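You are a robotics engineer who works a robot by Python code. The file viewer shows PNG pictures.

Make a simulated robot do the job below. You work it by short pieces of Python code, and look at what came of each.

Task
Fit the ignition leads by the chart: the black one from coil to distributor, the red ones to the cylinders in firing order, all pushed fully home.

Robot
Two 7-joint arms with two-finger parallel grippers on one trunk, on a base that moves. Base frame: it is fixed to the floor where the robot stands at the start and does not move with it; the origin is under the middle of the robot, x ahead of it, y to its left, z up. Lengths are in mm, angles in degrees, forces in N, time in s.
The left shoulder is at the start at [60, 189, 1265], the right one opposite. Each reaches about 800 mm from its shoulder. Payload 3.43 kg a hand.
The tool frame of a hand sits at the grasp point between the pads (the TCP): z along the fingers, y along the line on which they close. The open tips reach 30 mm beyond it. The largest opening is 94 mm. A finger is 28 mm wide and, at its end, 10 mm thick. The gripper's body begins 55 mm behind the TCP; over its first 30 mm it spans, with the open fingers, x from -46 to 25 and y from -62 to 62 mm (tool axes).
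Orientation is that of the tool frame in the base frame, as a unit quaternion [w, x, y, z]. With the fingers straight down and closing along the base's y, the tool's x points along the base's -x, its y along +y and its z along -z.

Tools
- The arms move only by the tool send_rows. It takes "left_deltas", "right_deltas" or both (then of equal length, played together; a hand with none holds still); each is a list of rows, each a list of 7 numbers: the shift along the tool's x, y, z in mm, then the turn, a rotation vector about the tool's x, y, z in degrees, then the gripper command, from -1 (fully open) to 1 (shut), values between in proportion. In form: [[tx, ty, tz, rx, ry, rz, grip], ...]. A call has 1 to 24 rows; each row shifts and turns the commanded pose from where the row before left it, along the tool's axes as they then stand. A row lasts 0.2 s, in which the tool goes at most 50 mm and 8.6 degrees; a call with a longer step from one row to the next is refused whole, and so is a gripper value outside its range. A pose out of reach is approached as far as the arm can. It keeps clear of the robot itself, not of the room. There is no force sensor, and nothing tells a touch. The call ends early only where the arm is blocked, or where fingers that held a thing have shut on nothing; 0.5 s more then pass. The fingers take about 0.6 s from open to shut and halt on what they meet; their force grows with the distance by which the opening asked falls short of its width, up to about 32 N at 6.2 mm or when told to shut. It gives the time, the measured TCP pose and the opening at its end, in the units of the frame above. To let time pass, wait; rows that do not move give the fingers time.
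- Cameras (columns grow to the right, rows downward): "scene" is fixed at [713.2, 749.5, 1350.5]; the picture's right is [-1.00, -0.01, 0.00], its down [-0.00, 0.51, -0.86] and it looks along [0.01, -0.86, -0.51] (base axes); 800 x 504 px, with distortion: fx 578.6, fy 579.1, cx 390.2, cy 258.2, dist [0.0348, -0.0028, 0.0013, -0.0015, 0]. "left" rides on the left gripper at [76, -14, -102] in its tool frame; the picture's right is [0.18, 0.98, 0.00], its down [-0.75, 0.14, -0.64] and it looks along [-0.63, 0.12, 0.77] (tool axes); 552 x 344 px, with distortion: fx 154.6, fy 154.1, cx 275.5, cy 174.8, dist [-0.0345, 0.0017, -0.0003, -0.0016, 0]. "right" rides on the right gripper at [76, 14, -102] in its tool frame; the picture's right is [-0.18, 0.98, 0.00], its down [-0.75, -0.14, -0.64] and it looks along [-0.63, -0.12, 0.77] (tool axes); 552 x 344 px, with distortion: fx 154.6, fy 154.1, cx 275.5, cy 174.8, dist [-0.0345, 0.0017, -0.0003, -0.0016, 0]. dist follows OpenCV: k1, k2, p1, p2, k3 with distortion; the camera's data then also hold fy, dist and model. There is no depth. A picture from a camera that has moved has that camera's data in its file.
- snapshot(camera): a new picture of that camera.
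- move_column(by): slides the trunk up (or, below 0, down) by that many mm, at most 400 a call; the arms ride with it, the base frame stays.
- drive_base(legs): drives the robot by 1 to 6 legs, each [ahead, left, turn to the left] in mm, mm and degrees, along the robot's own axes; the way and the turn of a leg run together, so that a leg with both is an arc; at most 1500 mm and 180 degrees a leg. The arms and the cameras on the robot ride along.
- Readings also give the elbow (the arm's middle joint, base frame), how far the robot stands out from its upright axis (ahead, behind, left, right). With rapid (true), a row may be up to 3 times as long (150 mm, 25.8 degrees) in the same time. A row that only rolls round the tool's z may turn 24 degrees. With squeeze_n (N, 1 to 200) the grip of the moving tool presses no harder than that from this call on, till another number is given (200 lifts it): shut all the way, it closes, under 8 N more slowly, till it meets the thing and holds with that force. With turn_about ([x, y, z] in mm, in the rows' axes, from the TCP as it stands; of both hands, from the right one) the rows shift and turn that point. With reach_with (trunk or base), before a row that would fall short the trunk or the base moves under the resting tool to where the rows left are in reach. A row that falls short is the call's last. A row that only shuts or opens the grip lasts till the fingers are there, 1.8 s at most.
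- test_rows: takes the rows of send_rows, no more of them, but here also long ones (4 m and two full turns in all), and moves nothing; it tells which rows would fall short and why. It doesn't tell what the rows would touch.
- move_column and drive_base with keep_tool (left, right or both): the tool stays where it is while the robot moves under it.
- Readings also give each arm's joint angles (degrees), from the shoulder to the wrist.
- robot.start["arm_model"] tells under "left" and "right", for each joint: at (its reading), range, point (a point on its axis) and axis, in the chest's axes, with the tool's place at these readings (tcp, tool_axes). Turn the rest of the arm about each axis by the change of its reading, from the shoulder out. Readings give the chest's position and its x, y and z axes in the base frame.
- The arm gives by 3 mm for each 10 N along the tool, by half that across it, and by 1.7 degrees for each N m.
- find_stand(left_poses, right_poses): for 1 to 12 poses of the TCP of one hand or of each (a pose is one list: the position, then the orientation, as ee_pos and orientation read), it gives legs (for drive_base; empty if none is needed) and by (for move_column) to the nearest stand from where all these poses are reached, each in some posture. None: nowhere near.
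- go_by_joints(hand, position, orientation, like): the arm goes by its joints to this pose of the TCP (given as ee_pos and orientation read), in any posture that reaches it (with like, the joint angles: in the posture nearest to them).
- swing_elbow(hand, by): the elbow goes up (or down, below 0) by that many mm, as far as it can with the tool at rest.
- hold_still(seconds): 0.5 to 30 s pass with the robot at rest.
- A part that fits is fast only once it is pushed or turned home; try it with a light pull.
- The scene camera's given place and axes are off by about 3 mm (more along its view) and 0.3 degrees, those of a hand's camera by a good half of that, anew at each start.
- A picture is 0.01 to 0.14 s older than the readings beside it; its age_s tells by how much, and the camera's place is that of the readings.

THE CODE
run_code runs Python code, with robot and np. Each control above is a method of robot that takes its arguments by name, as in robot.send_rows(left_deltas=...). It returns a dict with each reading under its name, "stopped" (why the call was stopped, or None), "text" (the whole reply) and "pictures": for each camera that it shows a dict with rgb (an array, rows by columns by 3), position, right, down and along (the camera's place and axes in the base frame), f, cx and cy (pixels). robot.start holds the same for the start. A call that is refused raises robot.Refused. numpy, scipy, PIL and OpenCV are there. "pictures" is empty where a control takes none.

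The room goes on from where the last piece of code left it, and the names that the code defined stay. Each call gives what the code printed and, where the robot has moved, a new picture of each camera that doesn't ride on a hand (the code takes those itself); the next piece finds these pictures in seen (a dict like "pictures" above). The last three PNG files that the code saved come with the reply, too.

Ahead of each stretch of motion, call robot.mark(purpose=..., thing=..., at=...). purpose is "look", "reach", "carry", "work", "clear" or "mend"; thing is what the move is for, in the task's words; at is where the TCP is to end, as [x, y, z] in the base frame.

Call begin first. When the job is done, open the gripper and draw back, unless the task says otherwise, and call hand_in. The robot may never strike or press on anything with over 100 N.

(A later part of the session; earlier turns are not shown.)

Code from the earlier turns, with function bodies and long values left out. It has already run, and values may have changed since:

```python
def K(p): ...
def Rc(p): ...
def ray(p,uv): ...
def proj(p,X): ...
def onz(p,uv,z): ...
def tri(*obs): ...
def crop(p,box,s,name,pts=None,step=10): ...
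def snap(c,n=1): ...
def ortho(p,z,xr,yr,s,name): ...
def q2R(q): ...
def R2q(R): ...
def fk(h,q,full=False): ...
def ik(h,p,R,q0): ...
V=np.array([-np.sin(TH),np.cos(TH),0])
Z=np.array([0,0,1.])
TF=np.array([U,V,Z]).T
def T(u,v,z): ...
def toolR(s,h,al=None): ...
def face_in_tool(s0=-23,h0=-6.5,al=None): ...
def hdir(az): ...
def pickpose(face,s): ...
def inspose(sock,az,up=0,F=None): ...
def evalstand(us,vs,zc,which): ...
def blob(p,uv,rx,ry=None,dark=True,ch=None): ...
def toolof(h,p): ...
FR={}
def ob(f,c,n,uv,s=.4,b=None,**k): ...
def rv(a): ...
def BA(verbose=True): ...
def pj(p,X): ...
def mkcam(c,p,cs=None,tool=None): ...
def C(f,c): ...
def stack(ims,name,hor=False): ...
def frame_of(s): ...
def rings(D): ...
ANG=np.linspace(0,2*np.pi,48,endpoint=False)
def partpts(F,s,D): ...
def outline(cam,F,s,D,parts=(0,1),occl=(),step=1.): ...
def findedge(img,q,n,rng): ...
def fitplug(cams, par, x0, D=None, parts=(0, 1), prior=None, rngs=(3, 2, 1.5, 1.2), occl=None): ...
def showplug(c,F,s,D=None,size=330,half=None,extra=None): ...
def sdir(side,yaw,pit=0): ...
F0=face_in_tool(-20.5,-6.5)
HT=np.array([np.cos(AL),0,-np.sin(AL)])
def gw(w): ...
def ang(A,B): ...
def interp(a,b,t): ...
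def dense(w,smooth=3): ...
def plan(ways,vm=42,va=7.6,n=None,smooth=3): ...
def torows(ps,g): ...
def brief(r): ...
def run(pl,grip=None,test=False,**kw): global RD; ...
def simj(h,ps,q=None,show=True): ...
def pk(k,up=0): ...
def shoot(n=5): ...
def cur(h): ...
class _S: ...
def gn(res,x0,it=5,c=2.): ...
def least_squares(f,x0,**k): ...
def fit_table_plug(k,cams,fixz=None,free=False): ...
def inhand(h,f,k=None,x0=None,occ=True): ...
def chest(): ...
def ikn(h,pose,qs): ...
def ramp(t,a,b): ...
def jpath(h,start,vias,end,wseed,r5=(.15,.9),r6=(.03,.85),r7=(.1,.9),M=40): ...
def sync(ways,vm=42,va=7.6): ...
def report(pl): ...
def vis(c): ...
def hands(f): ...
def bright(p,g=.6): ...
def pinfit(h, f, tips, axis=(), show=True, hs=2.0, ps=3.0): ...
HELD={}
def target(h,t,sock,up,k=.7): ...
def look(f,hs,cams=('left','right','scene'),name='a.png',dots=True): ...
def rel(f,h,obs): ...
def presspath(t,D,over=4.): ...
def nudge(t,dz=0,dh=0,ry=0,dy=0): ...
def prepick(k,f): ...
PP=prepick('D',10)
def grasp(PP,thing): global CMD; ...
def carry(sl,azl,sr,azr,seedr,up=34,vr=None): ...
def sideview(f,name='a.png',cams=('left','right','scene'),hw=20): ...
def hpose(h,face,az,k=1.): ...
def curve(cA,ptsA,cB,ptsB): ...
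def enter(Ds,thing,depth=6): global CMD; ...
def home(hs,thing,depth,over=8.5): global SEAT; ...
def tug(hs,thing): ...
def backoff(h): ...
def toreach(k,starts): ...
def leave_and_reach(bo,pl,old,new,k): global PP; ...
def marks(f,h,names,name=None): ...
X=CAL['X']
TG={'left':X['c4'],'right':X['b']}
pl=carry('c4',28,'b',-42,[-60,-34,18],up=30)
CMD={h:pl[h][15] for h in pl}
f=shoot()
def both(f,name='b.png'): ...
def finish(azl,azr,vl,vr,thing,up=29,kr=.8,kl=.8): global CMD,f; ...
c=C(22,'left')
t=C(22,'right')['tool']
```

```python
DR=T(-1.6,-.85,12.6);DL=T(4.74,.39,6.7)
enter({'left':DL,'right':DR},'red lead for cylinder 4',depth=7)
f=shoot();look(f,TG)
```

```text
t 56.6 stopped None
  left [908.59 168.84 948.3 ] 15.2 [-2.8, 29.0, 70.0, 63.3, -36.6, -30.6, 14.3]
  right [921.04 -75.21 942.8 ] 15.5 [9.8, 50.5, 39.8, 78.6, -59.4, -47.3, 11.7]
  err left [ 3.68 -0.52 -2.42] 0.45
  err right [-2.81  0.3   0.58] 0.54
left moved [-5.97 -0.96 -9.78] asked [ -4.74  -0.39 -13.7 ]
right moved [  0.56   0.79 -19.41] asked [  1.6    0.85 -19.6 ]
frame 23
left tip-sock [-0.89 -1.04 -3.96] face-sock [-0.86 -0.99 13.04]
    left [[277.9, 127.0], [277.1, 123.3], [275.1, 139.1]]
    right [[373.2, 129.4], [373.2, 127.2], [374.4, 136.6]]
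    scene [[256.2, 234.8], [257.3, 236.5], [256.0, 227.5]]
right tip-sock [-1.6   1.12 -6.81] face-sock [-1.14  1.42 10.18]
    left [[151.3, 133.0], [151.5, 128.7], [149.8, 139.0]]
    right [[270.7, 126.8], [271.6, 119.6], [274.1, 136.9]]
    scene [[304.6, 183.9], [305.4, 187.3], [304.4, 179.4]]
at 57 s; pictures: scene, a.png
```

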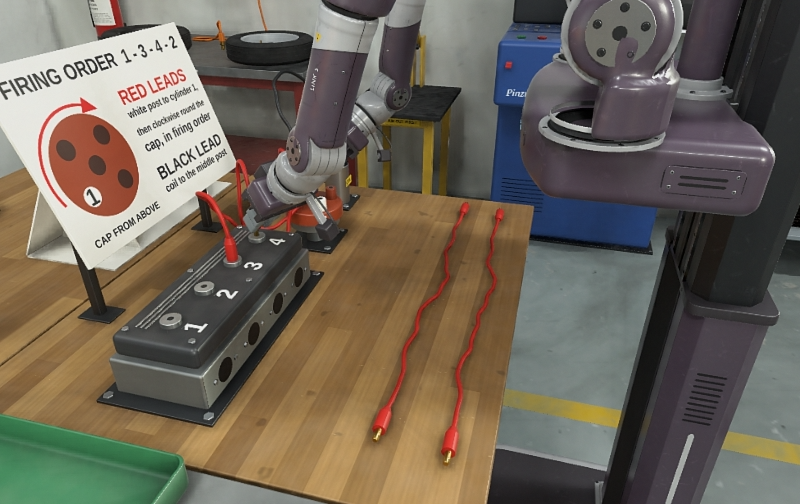

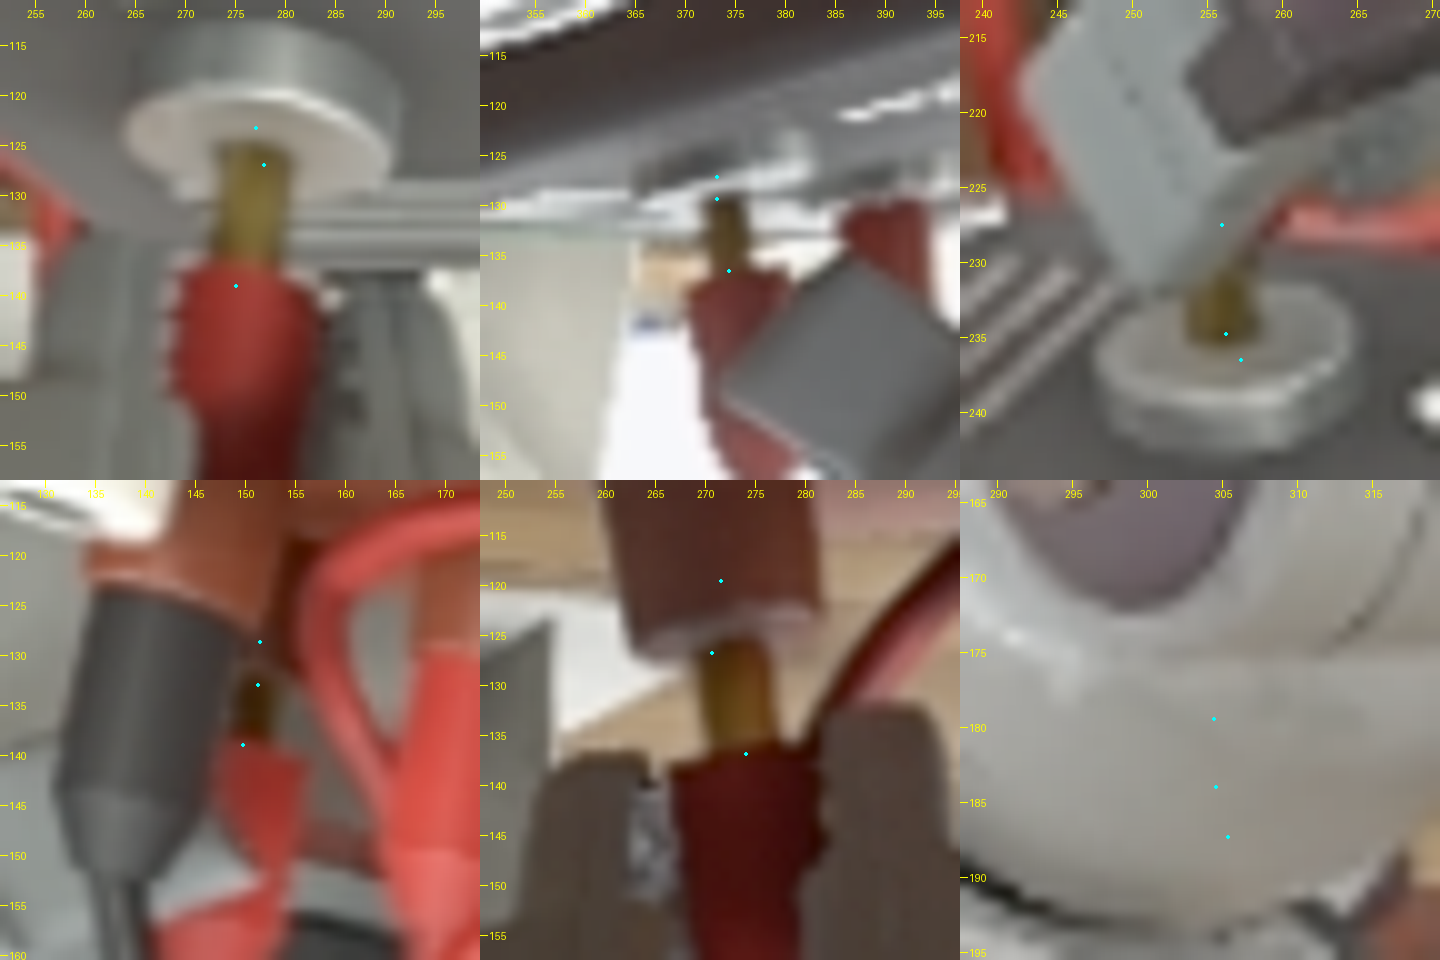

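```python
z0={h:cur(h)[0] for h in CMD}
pl={'left':[CMD['left'],nudge(CMD['left'],1,1.1,0,.3),nudge(CMD['left'],-2,.9,0,.3)],'right':[CMD['right'],nudge(CMD['right'],-1),nudge(CMD['right'],-2)]}
robot.mark(purpose='work',thing='red lead for cylinder 4',at=pl['right'][-1][0].tolist())
run(pl);CMD={h:pl[h][-1] for h in pl}
for h in CMD: print(h,(cur(h)[0]-z0[h])@TF)
f=shoot();look(f,TG)
```

```text
t 57.4 stopped None
  left [909.32 169.56 945.7 ] 15.2 [-2.8, 29.3, 70.1, 63.1, -36.4, -30.9, 14.1]
  right [919.95 -75.   939.6 ] 15.5 [9.8, 50.9, 39.8, 78.3, -59.4, -47.2, 11.7]
  err left [ 4.96 -1.07 -3.56] 0.42
  err right [ 0.22 -1.27  0.12] 0.55
left [ 0.63  0.14 -3.14]
right [ 3.03 -1.57 -2.46]
frame 24
left tip-sock [-0.23 -0.8  -7.11] face-sock [-0.21 -0.78  9.89]
    left [[277.1, 129.7], [277.1, 123.3], [275.1, 139.1]]
    right [[375.5, 130.3], [375.0, 126.4], [376.2, 135.8]]
    scene [[256.2, 234.8], [257.1, 238.2], [255.8, 229.2]]
right tip-sock [ 1.34 -0.41 -9.29] face-sock [ 1.83 -0.12  7.7 ]
    left [[150.3, 135.0], [152.2, 129.9], [150.5, 140.1]]
    right [[274.1, 128.5], [271.6, 119.6], [274.1, 136.9]]
    scene [[304.6, 183.9], [304.4, 188.0], [303.4, 180.2]]
at 57 s; pictures: scene, a.png
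```

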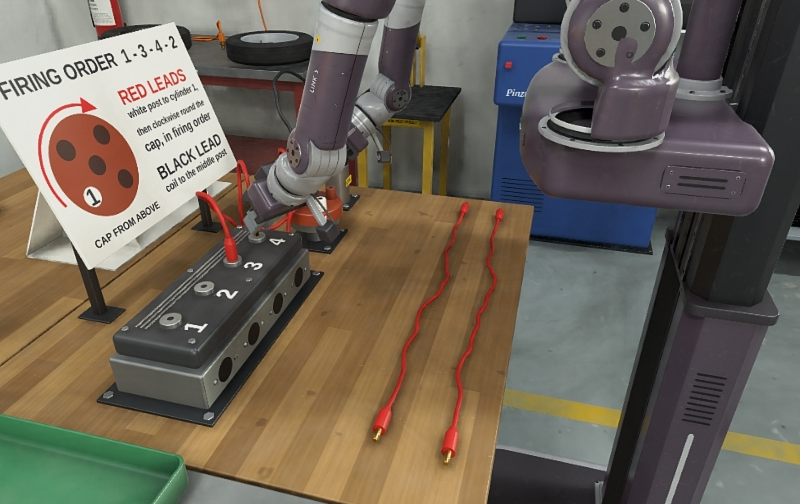

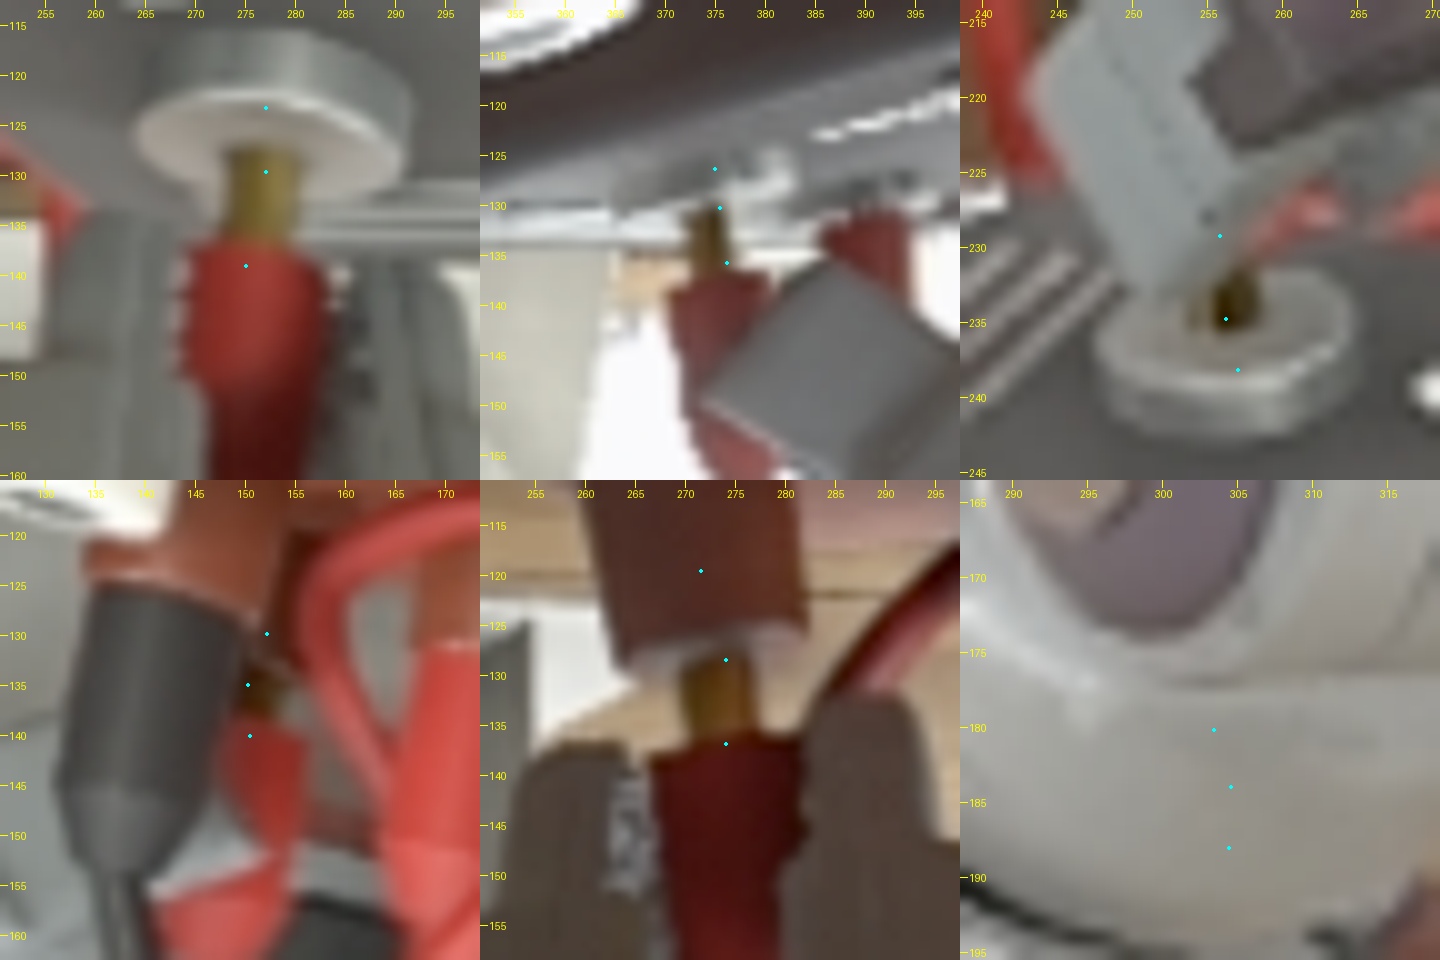

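```python
home(TG,'red lead for cylinder 4',8.2)
f=shoot();look(f,TG,dots=False)
```

```text
t 58.8 stopped None
  left [910.29 168.69 934.7 ] 15.2 [-3.1, 33.0, 68.9, 60.5, -36.1, -29.7, 14.0]
  right [920.54 -74.52 932.5 ] 15.5 [9.6, 53.3, 39.3, 76.2, -59.2, -46.9, 11.5]
  err left [ 2.88 -0.17  2.57] 0.82
  err right [-4.06 -1.72  8.4 ] 1.65
frame 25
left tip-sock [ -0.63  -0.69 -18.48] face-sock [-0.4  -0.82 -1.49]
    left [[275.8, 140.6], [277.1, 123.3], [275.1, 139.1]]
    right [[374.3, 136.2], [373.2, 125.9], [374.2, 135.3]]
    scene [[256.2, 234.8], [258.1, 244.3], [256.8, 235.4]]
right tip-sock [ -0.99   0.64 -18.06] face-sock [-0.54  1.01 -1.07]
    left [[148.8, 143.2], [150.7, 132.2], [148.9, 142.4]]
    right [[273.1, 138.1], [271.6, 119.6], [274.1, 136.9]]
    scene [[304.6, 183.9], [305.7, 192.4], [304.7, 184.7]]
at 59 s; pictures: scene, a.png
```

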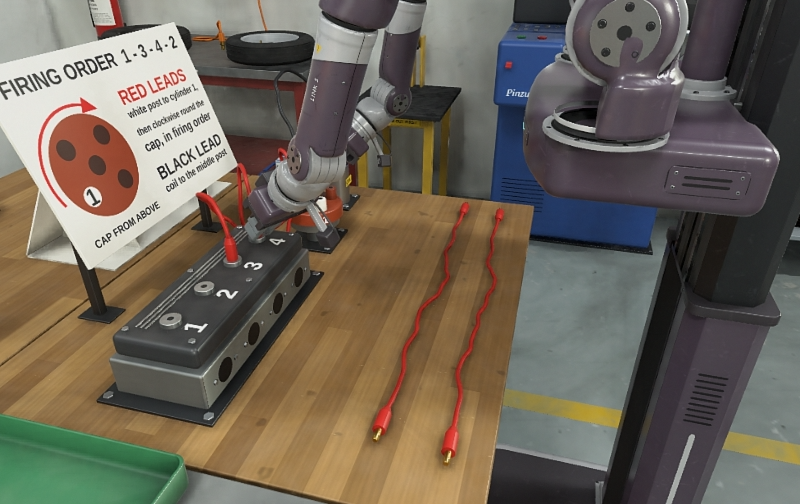

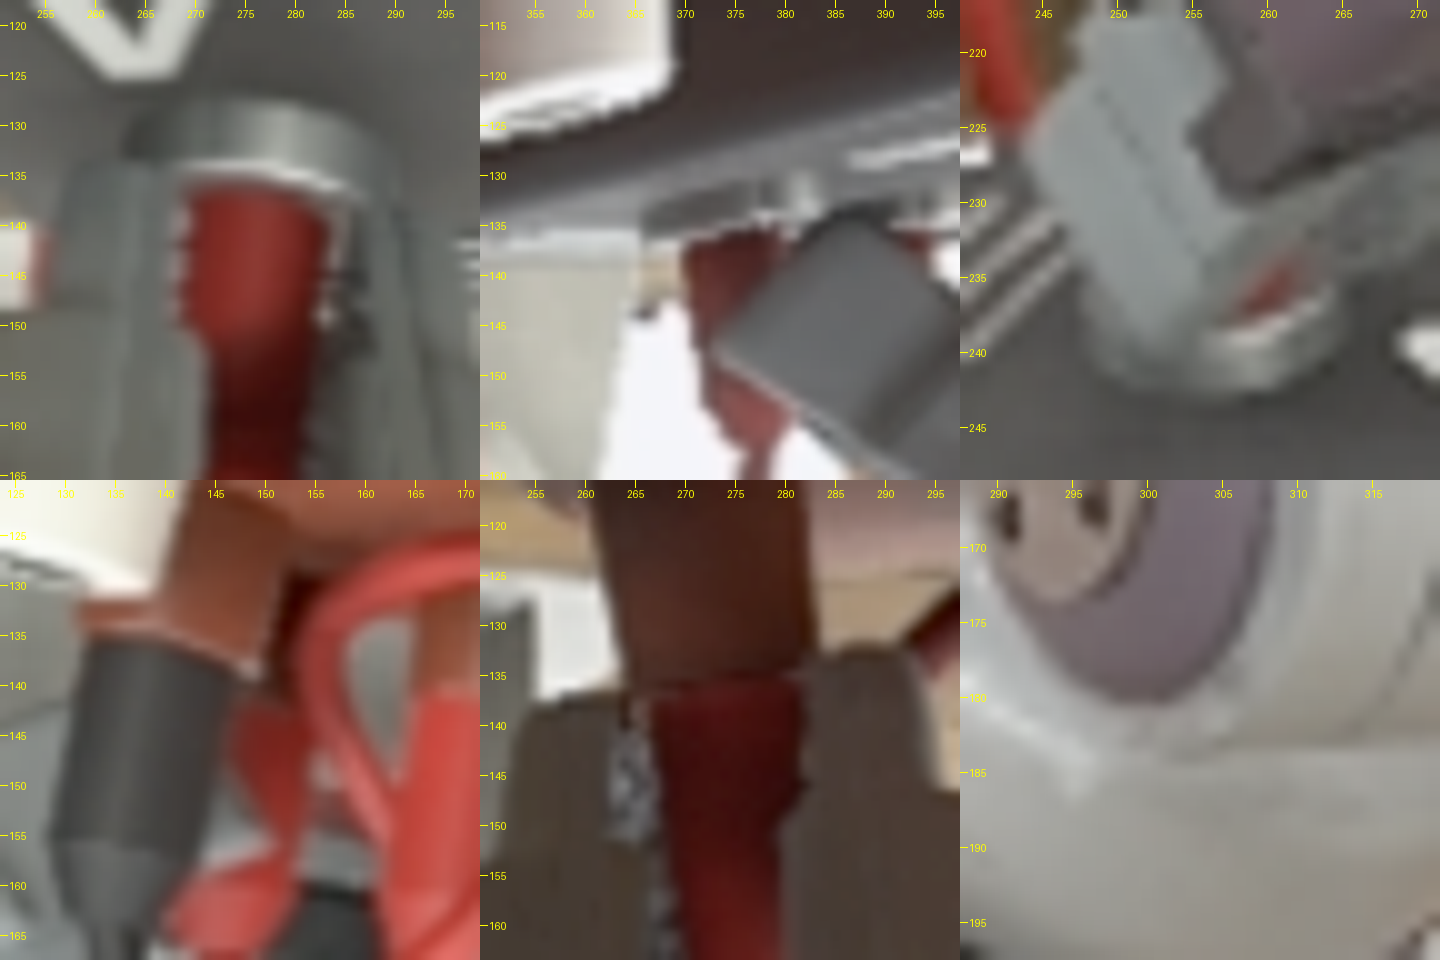

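```python
tug(TG,'red lead for cylinder 4')
f=shoot();look(f,TG,dots=False)
def rebase_seat():
    for h in SEAT: SEAT[h]=cur(h);CMD[h]=nudge(SEAT[h],1.9)
def toreach(k,starts):
    ways={}
    for h in starts:
        t=starts[h];f0=t[0]+t[1]@F0;hh=t[1]@HT;hh[2]=0;e=pk(k+h[0].upper(),35);f1=e[0]+e[1]@F0
        v1=f0+hh*45+Z*14;a=v1@TF;b=f1@TF
        ways[h]=jpath(h,t,[(.1,v1),(.45,T(min(790,(a[0]+b[0])/2),a[1]+(b[1]-a[1])*.5,945)),(.85,T(b[0]+3,b[1]-(b[1]-a[1])*.03,885))],e,[-85,47,0],r5=(.1,.8),r6=(.12,.95),r7=(.1,.9))
    return sync(ways)
rebase_seat()
bo={h:backoff(h) for h in CMD}
pl=toreach('B',{h:bo[h][-1] for h in bo});report(pl)
full={h:bo[h]+pl[h][1:] for h in pl};run({h:[v[0]]+v[4:] for h,v in full.items()},test=True)
```

```text
t 59.5 stopped None
  left [910.25 169.2  934.8 ] 15.2 [-2.8, 31.6, 69.5, 61.9, -36.6, -30.6, 14.0]
  right [920.91 -74.73 932.6 ] 15.5 [9.9, 52.2, 39.6, 77.5, -59.7, -47.1, 11.7]
  err left [ 4.8  -0.32 -6.76] 0.49
  err right [-0.92 -0.6  -1.24] 0.72
frame 26
left tip-sock [ -1.14   0.   -17.94] face-sock [-0.89 -0.04 -0.94]
    left [[275.3, 140.2], [277.1, 123.3], [275.1, 139.1]]
    right [[374.5, 135.7], [373.9, 125.6], [375.0, 135.0]]
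    scene [[256.2, 234.8], [258.1, 244.2], [256.8, 235.3]]
right tip-sock [ -0.26   0.3  -18.11] face-sock [ 0.38  0.61 -1.13]
    left [[149.9, 142.5], [152.1, 131.8], [150.5, 141.9]]
    right [[274.0, 137.9], [271.6, 119.6], [274.1, 136.9]]
    scene [[304.6, 183.9], [305.4, 192.4], [304.3, 184.6]]
left [  1.  21.  74.  72. -37. -34.  11.] [ -3.  33.  87.  67. -94.  46.  10.] 0.01
right [ 15.  45.  43.  84. -63. -49.   9.] [-15.  48.  61.  87. -91.  44.  22.] 0.02
l face[896. 177. 926.] pin[ 0. -0. -1.] cam[757. 237. 977.] | r face[912. -82. 926.] pin[ 0.1  0.1 -1. ] cam[ 787. -177.  956.] | back 264 wr 471
l face[878. 186. 933.] pin[-0. -0. -1.] cam[739. 242. 988.] | r face[898. -96. 934.] pin[ 0.1  0.1 -1. ] cam[ 771. -186.  966.] | back 286 wr 485
l face[843. 209. 941.] pin[-0.1  0.  -1. ] cam[ 705.  260. 1004.] | r face[ 866. -121.  941.] pin[ 0.   0.1 -1. ] cam[ 735. -203.  981.] | back 334 wr 517
l face[813. 238. 943.] pin[-0.1  0.1 -1. ] cam[ 682.  287. 1022.] | r face[ 835. -141.  943.] pin[-0.1  0.  -1. ] cam[ 708. -218. 1003.] | back 377 wr 538
l face[791. 263. 944.] pin[-0.2  0.2 -1. ] cam[ 669.  310. 1037.] | r face[ 810. -154.  944.] pin[-0.1 -0.1 -1. ] cam[ 691. -228. 1021.] | back 408 wr 546
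l face[773. 284. 945.] pin[-0.3  0.3 -0.9] cam[ 661.  329. 1049.] | r face[ 789. -165.  945.] pin[-0.2 -0.2 -1. ] cam[ 680. -235. 1038.] | back 432 wr 545
l face[758. 301. 945.] pin[-0.3  0.4 -0.9] cam[ 655.  343. 1060.] | r face[ 772. -174.  945.] pin[-0.3 -0.3 -0.9] cam[ 672. -239. 1051.] | back 450 wr 536
l face[745. 316. 945.] pin[-0.3  0.5 -0.8] cam[ 652.  353. 1069.] | r face[ 758. -182.  945.] pin[-0.3 -0.4 -0.9] cam[ 667. -241. 1062.] | back 465 wr 521
l face[731. 329. 943.] pin[-0.3  0.6 -0.7] cam[ 648.  362. 1076.] | r face[ 743. -191.  943.] pin[-0.3 -0.5 -0.8] cam[ 662. -242. 1071.] | back 480 wr 505
l face[717. 344. 939.] pin[-0.3  0.7 -0.7] cam[ 644.  369. 1080.] | r face[ 727. -199.  939.] pin[-0.4 -0.6 -0.7] cam[ 656. -242. 1076.] | back 496 wr 487
l face[703. 358. 934.] pin[-0.3  0.8 -0.6] cam[ 641.  375. 1081.] | r face[ 711. -208.  934.] pin[-0.4 -0.6 -0.7] cam[ 651. -241. 1078.] | back 512 wr 469
l face[688. 372. 927.] pin[-0.3  0.8 -0.5] cam[ 638.  380. 1079.] | r face[ 696. -216.  927.] pin[-0.4 -0.7 -0.6] cam[ 647. -239. 1077.] | back 529 wr 449
l face[675. 385. 919.] pin[-0.2  0.9 -0.4] cam[ 634.  383. 1074.] | r face[ 681. -224.  919.] pin[-0.3 -0.8 -0.5] cam[ 643. -235. 1074.] | back 545 wr 429
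l face[664. 396. 911.] pin[-0.2  0.9 -0.3] cam[ 632.  385. 1067.] | r face[ 668. -231.  911.] pin[-0.3 -0.9 -0.4] cam[ 640. -230. 1068.] | back 559 wr 408
l face[654. 406. 902.] pin[-0.1  1.  -0.2] cam[ 630.  385. 1059.] | r face[ 658. -237.  902.] pin[-0.2 -0.9 -0.3] cam[ 637. -224. 1059.] | back 572 wr 386
l face[647. 414. 892.] pin[-0.1  1.  -0.2] cam[ 629.  382. 1047.] | r face[ 651. -241.  892.] pin[-0.2 -1.  -0.2] cam[ 635. -215. 1048.] | back 581 wr 363
l face[644. 419. 880.] pin[-0.1  1.  -0.1] cam[ 629.  376. 1033.] | r face[ 648. -244.  880.] pin[-0.1 -1.  -0.1] cam[ 634. -205. 1034.] | back 588 wr 336
l face[643. 423. 861.] pin[-0.  1. -0.] cam[ 629.  370. 1012.] | r face[ 646. -246.  861.] pin[-0. -1. -0.] cam[ 632. -195. 1012.] | back 593 wr 313
l face[642. 424. 843.] pin[-0.  1.  0.] cam[629. 370. 993.] | r face[ 646. -247.  843.] pin[ 0. -1.  0.] cam[ 632. -194.  993.] | back 595 wr 312
19 every row is in reach
at 60 s; pictures: scene, a.png
```

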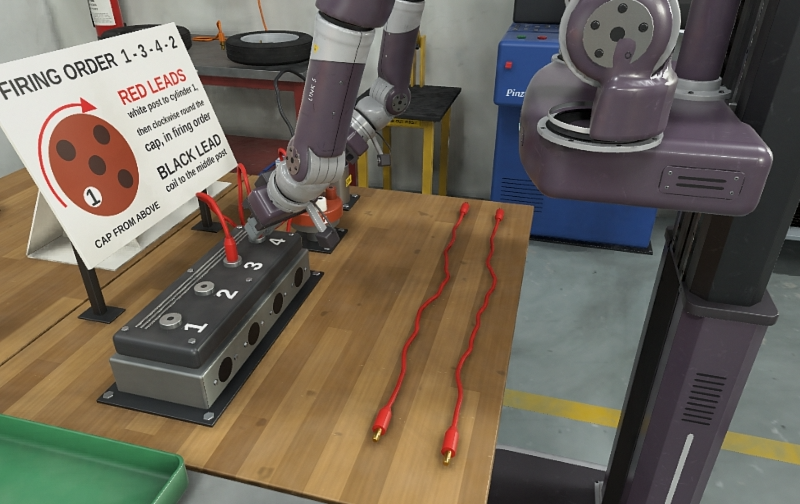

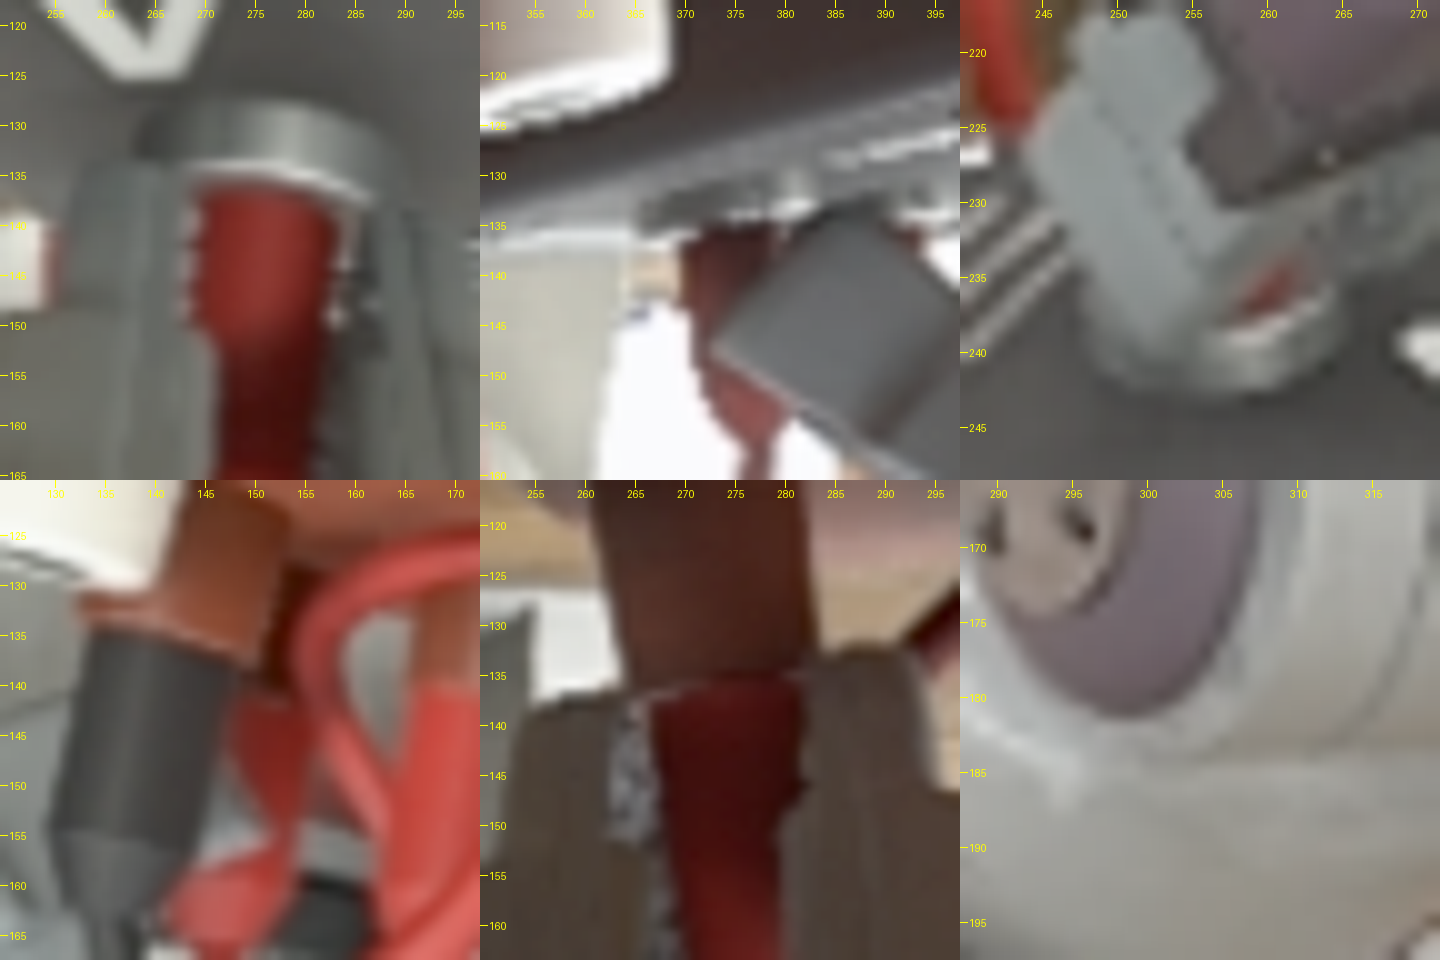

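```python
leave_and_reach(bo,pl,'red lead for cylinder 4','red lead for cylinder 2','B')
f=max(FR)
for k in('AL','AR'):
    x,im=fit_table_plug(k,[C(f,'left' if k[1]=='L' else 'right')],fixz=True)
```

```text
t 61.5 stopped None
  left [872.45 187.83 959.6 ] 25.4 [-0.2, 19.9, 75.0, 71.7, -35.5, -33.9, 10.3]
  right [ 890.01 -102.64  955.8 ] 25.4 [14.8, 45.0, 42.5, 84.7, -61.8, -48.9, 8.2]
  err left [-3.06 -1.47  1.94] 0.65
  err right [-1.94  0.26 -0.7 ] 0.82
frame 27
left tip-sock [-39.16  17.76   8.05] face-sock [-38.98  17.66  25.05]
    left [[275.1, 130.9], [277.1, 123.3], [275.1, 139.1]]
    right [[363.4, 129.0], [389.1, 128.0], [390.1, 136.8]]
    scene [[256.2, 234.8], [272.6, 238.2], [271.4, 228.9]]
right tip-sock [-31.45 -26.97   5.1 ] face-sock [-30.87 -26.5   22.08]
    left [[167.4, 135.6], [139.2, 132.5], [137.7, 141.8]]
    right [[274.9, 125.3], [271.6, 119.6], [274.1, 136.9]]
    scene [[304.6, 183.9], [324.4, 177.9], [323.5, 170.0]]
t 66.4 stopped None
  left [640.12 391.13 868.3 ] 32.1 [-3.3, 36.5, 82.7, 70.5, -95.9, 46.4, 14.2]
  right [ 643.63 -213.96  865.3 ] 32.3 [-15.2, 37.9, 81.5, 68.7, -82.7, 44.5, 11.8]
  err left [-4.21  2.08  1.76] 0.72
  err right [-3.23  1.22 -1.84] 0.54
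frame 28
before [642.17 423.92 807.8    0.22]
BL [640.48 426.59 807.8    0.54  -0.  ] [0.16 0.24 0.01 0.5  0.05] 0.88
move [  2.61   0.58 -36.76]
before [ 645.53 -247.25  807.57    0.09]
BR [ 644.61 -248.3   807.8     0.19   -0.  ] [0.2  0.23 0.01 0.54 0.05] 0.26
move [  2.28  -2.28 -33.16]
AL [551.51 437.83 807.8    1.07   0.  ] [0.12 0.19 0.01 0.36 0.05] 0.24
AR [ 568.07 -236.81  807.8     1.22   -0.  ] [0.15 0.22 0.01 0.42 0.05] 0.46
at 66 s; pictures: scene, b.png, c.png, a.png
```

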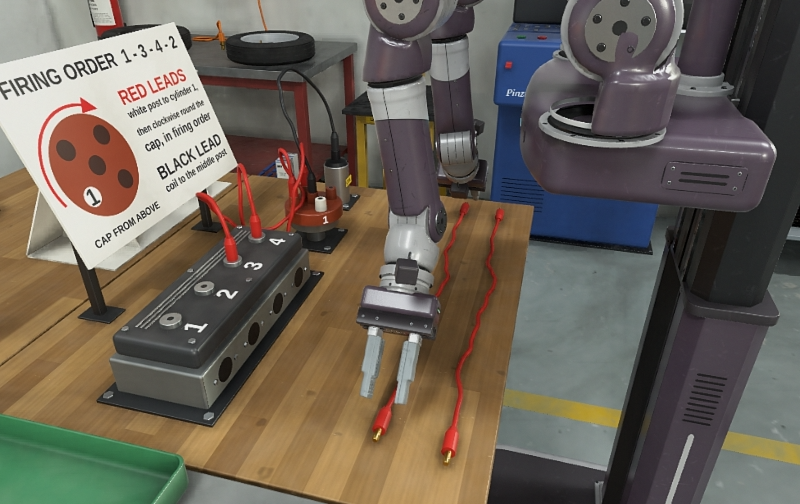

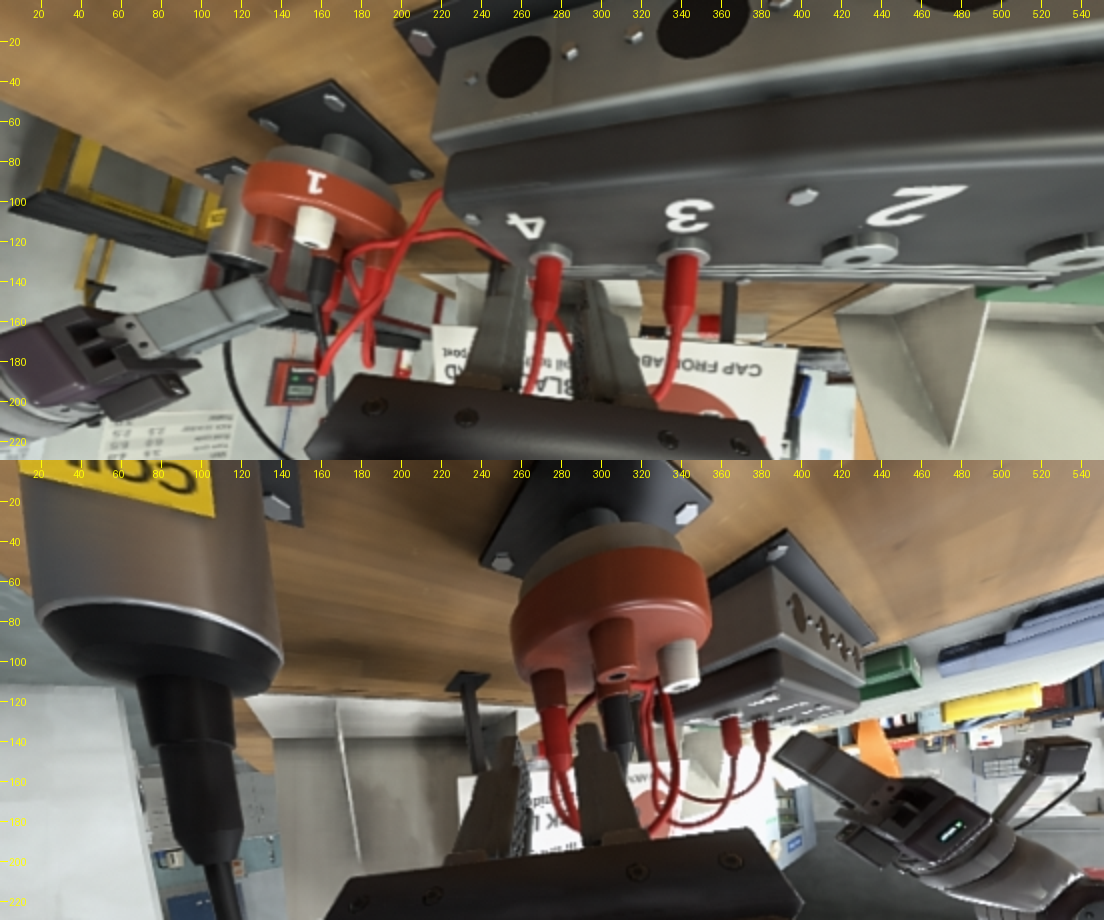

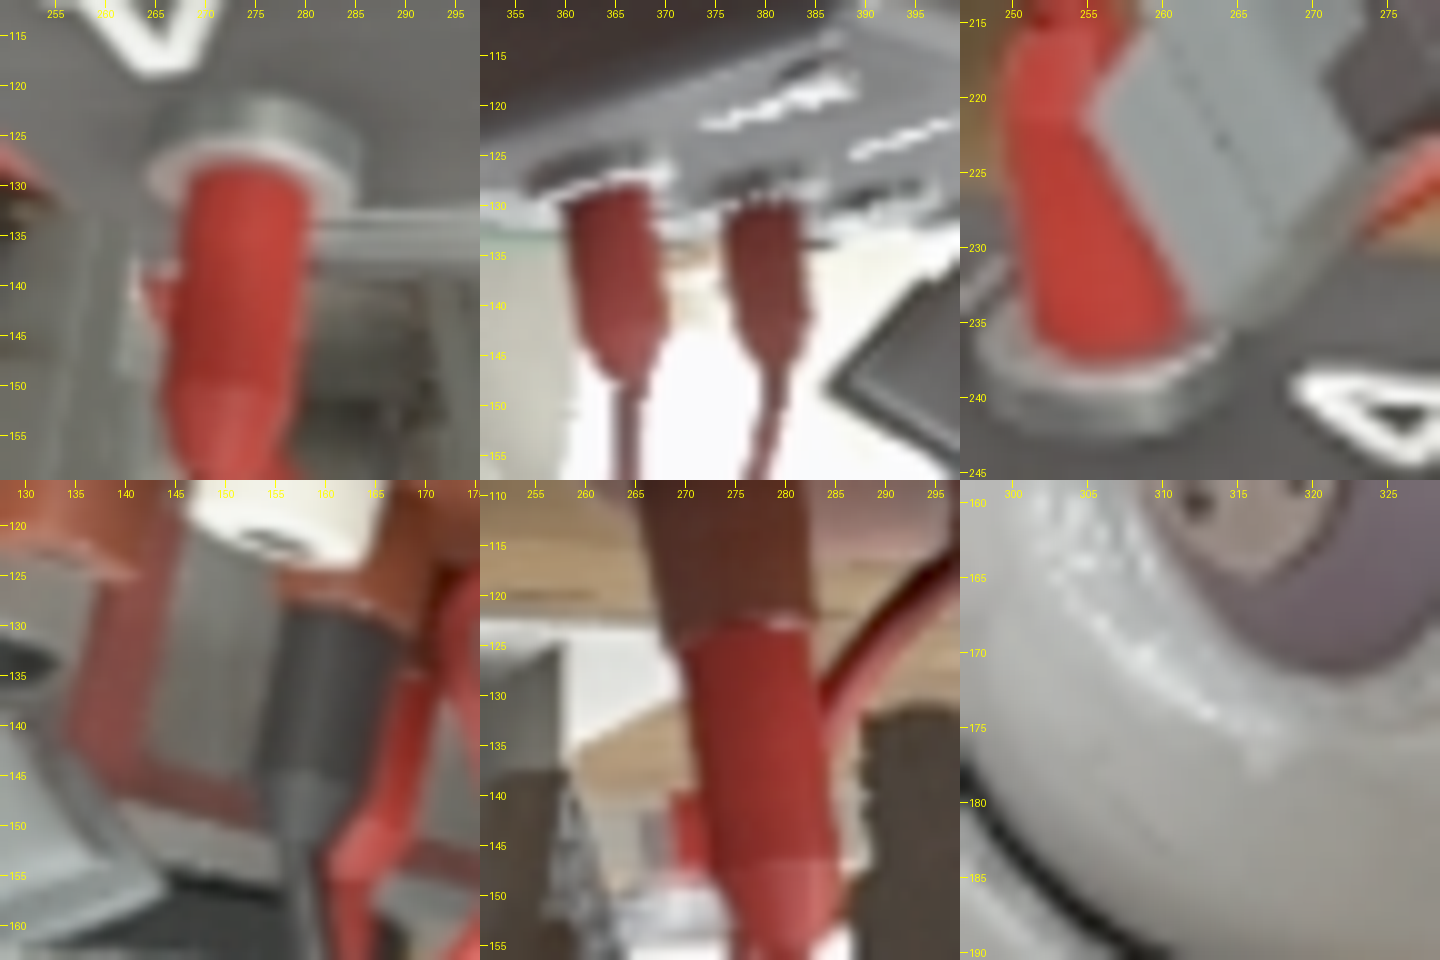

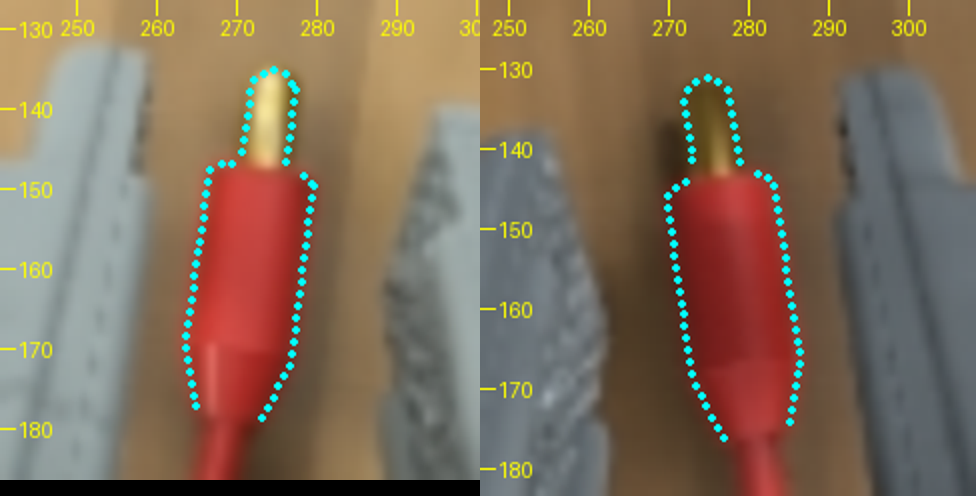

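```python
grasp(PP,'red lead for cylinder 2')
def rebase(w=.6):
    for h in CMD: CMD[h]=interp(CMD[h],cur(h),w)
rebase()
TG={'left':X['c2'],'right':X['c']}
def carry2(el,er,seedl,seedr):
    a=(CMD['left'][0]+CMD['left'][1]@F0)@TF;b=(CMD['right'][0]+CMD['right'][1]@F0)@TF
    L2=(el[0]+el[1]@F0)@TF;R2=(er[0]+er[1]@F0)@TF
    ways={'left':jpath('left',CMD['left'],[(.1,T(a[0]+1,a[1]-4,842)),(.3,T(a[0]+(L2[0]-a[0])*.18,a[1]+(L2[1]-a[1])*.35,915)),(.75,T(a[0]+(L2[0]-a[0])*.75,a[1]+(L2[1]-a[1])*.9,L2[2]-5))],el,seedl,r5=(.12,1),r6=(.03,1),r7=(.1,1)),
    'right':jpath('right',CMD['right'],[(.1,T(b[0]+1,b[1]+4,842)),(.3,T(b[0]+(R2[0]-b[0])*.18,b[1]+(R2[1]-b[1])*.35,915)),(.75,T(b[0]+(R2[0]-b[0])*.75,b[1]+(R2[1]-b[1])*.9,R2[2]-5))],er,seedr,r5=(.12,1),r6=(.03,1),r7=(.1,1))}
    return sync(ways)
pl=carry2(inspose(T(880,335,990),10),inspose(T(845,-68,985),-25),[-30,-35,5],[-20,-45,5]);report(pl);run(pl,test=True)
```

```text
t 69.0 stopped None
  left [642.41 391.45 832.2 ] 15.6 [-3.4, 47.2, 80.5, 62.1, -95.7, 46.3, 13.4]
  right [ 646.11 -216.18  833.6 ] 15.0 [-14.2, 47.0, 79.9, 61.3, -83.8, 44.8, 11.5]
  err left [ 1.96 -0.97  0.22] 0.26
  err right [ 2.81 -1.42  1.42] 0.32
frame 29
left [ -3.  47.  81.  62. -96.  46.  13.] [ 21.  12.  65.  87. -43. -31.  16.] 0.02
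right [-14.  47.  80.  61. -84.  45.  11.] [  4.   8.  68.  95. -34. -36.   7.] 0.02
l face[642. 426. 808.] pin[-0.  1.  0.] cam[629. 371. 958.] | r face[ 646. -249.  809.] pin[ 0. -1.  0.] cam[ 633. -195.  958.] | back 599 wr 315
l face[642. 424. 828.] pin[-0.  1. -0.] cam[630. 373. 979.] | r face[ 647. -248.  828.] pin[-0. -1. -0.] cam[ 633. -197.  979.] | back 596 wr 319
l face[647. 417. 861.] pin[-0.1  1.  -0.1] cam[ 633.  378. 1016.] | r face[ 651. -236.  861.] pin[-0.1 -1.  -0.1] cam[ 636. -200. 1016.] | back 578 wr 335
l face[662. 407. 887.] pin[-0.2  1.  -0.2] cam[ 639.  379. 1043.] | r face[ 663. -215.  888.] pin[-0.1 -1.  -0.2] cam[ 641. -192. 1044.] | back 549 wr 337
l face[677. 399. 907.] pin[-0.2  0.9 -0.3] cam[ 644.  379. 1062.] | r face[ 675. -195.  907.] pin[-0.1 -0.9 -0.3] cam[ 646. -186. 1063.] | back 522 wr 343
l face[689. 392. 919.] pin[-0.3  0.9 -0.4] cam[ 648.  381. 1073.] | r face[ 686. -181.  919.] pin[-0.2 -0.9 -0.4] cam[ 648. -184. 1074.] | back 505 wr 357
l face[702. 386. 929.] pin[-0.3  0.8 -0.4] cam[ 650.  382. 1081.] | r face[ 696. -169.  929.] pin[-0.2 -0.8 -0.5] cam[ 650. -182. 1081.] | back 491 wr 375
l face[715. 380. 939.] pin[-0.3  0.8 -0.5] cam[ 653.  383. 1087.] | r face[ 707. -157.  938.] pin[-0.2 -0.8 -0.6] cam[ 652. -180. 1086.] | back 477 wr 392
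l face[729. 374. 948.] pin[-0.4  0.7 -0.6] cam[ 656.  383. 1091.] | r face[ 719. -145.  946.] pin[-0.3 -0.7 -0.7] cam[ 654. -177. 1089.] | back 465 wr 410
l face[743. 368. 957.] pin[-0.4  0.6 -0.7] cam[ 660.  382. 1093.] | r face[ 731. -133.  954.] pin[-0.3 -0.6 -0.7] cam[ 656. -173. 1090.] | back 453 wr 427
l face[759. 362. 965.] pin[-0.3  0.6 -0.8] cam[ 664.  380. 1093.] | r face[ 744. -122.  961.] pin[-0.3 -0.6 -0.8] cam[ 659. -168. 1089.] | back 442 wr 443
l face[775. 357. 972.] pin[-0.3  0.5 -0.8] cam[ 670.  377. 1091.] | r face[ 757. -111.  968.] pin[-0.2 -0.5 -0.9] cam[ 663. -162. 1086.] | back 433 wr 458
l face[791. 352. 978.] pin[-0.3  0.4 -0.9] cam[ 676.  374. 1087.] | r face[ 771. -101.  974.] pin[-0.2 -0.4 -0.9] cam[ 667. -156. 1081.] | back 424 wr 471
l face[808. 347. 983.] pin[-0.2  0.3 -0.9] cam[ 684.  369. 1081.] | r face[785. -92. 978.] pin[-0.2 -0.3 -0.9] cam[ 672. -149. 1075.] | back 417 wr 483
l face[825. 343. 986.] pin[-0.2  0.2 -1. ] cam[ 692.  365. 1073.] | r face[799. -84. 981.] pin[-0.1 -0.2 -1. ] cam[ 677. -142. 1066.] | back 413 wr 493
l face[843. 340. 988.] pin[-0.1  0.1 -1. ] cam[ 703.  358. 1063.] | r face[815. -77. 983.] pin[-0.1 -0.1 -1. ] cam[ 684. -133. 1056.] | back 409 wr 500
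l face[866. 336. 990.] pin[-0.  0. -1.] cam[ 719.  351. 1051.] | r face[833. -70. 985.] pin[-0. -0. -1.] cam[ 695. -123. 1045.] | back 405 wr 502
l face[880. 335. 990.] pin[-0.  0. -1.] cam[ 730.  348. 1044.] | r face[845. -68. 985.] pin[ 0.  0. -1.] cam[ 703. -119. 1038.] | back 405 wr 503
17 every row is in reach
at 69 s; pictures: scene, a.png
```

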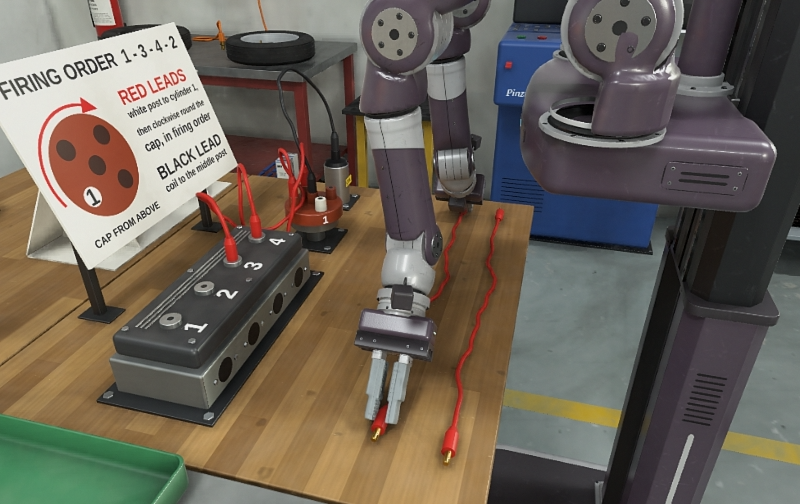

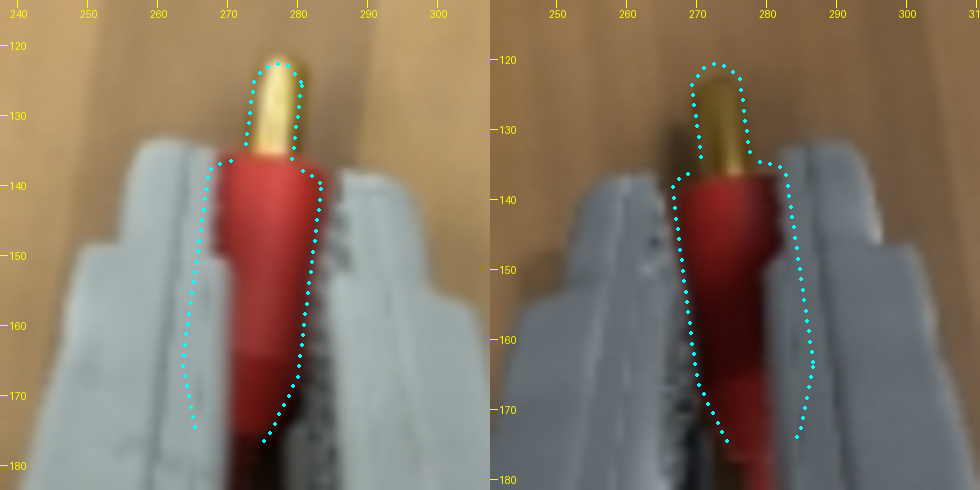

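```python
robot.mark(purpose='carry',thing='red lead for cylinder 2',at=inspose(X['c'],-25,29)[0].tolist())
run(pl);CMD={h:pl[h][-1] for h in pl}
f=shoot();both(f);sideview(f)
```

```text
t 73.0 stopped None
  left [ 855.36  337.98 1021.2 ] 15.6 [20.9, 5.4, 75.2, 79.9, -48.4, -28.7, 21.3]
  right [ 821.76  -77.04 1018.4 ] 15.4 [3.5, -1.4, 80.1, 87.4, -38.3, -32.6, 12.1]
  err left [-0.59 -1.93 -1.14] 0.21
  err right [-1.71  1.73 -0.77] 0.48
frame 30
left left [[277.4, 124.0], [275.4, 139.5], [270.6, 175.8], [255.1, 157.8], [258.2, 132.6]]
left right [[445.4, 137.9], [447.2, 145.4], [451.4, 162.5], [442.9, 155.5], [453.9, 143.6]]
left scene [[223.9, 252.9], [221.9, 241.8], [217.3, 216.0], [206.0, 232.6], [221.1, 249.3]]
right left [[-79.5, 76.2], [-86.2, 89.8], [-101.6, 121.5], [-85.4, 107.3], [-133.9, 76.0]]
right right [[272.6, 122.1], [274.7, 137.7], [279.7, 174.4], [295.3, 156.2], [291.9, 130.6]]
right scene [[349.9, 155.9], [349.5, 147.4], [348.8, 127.8], [346.6, 140.1], [357.9, 149.7]]
at 73 s; pictures: scene, b.png, a.png
```

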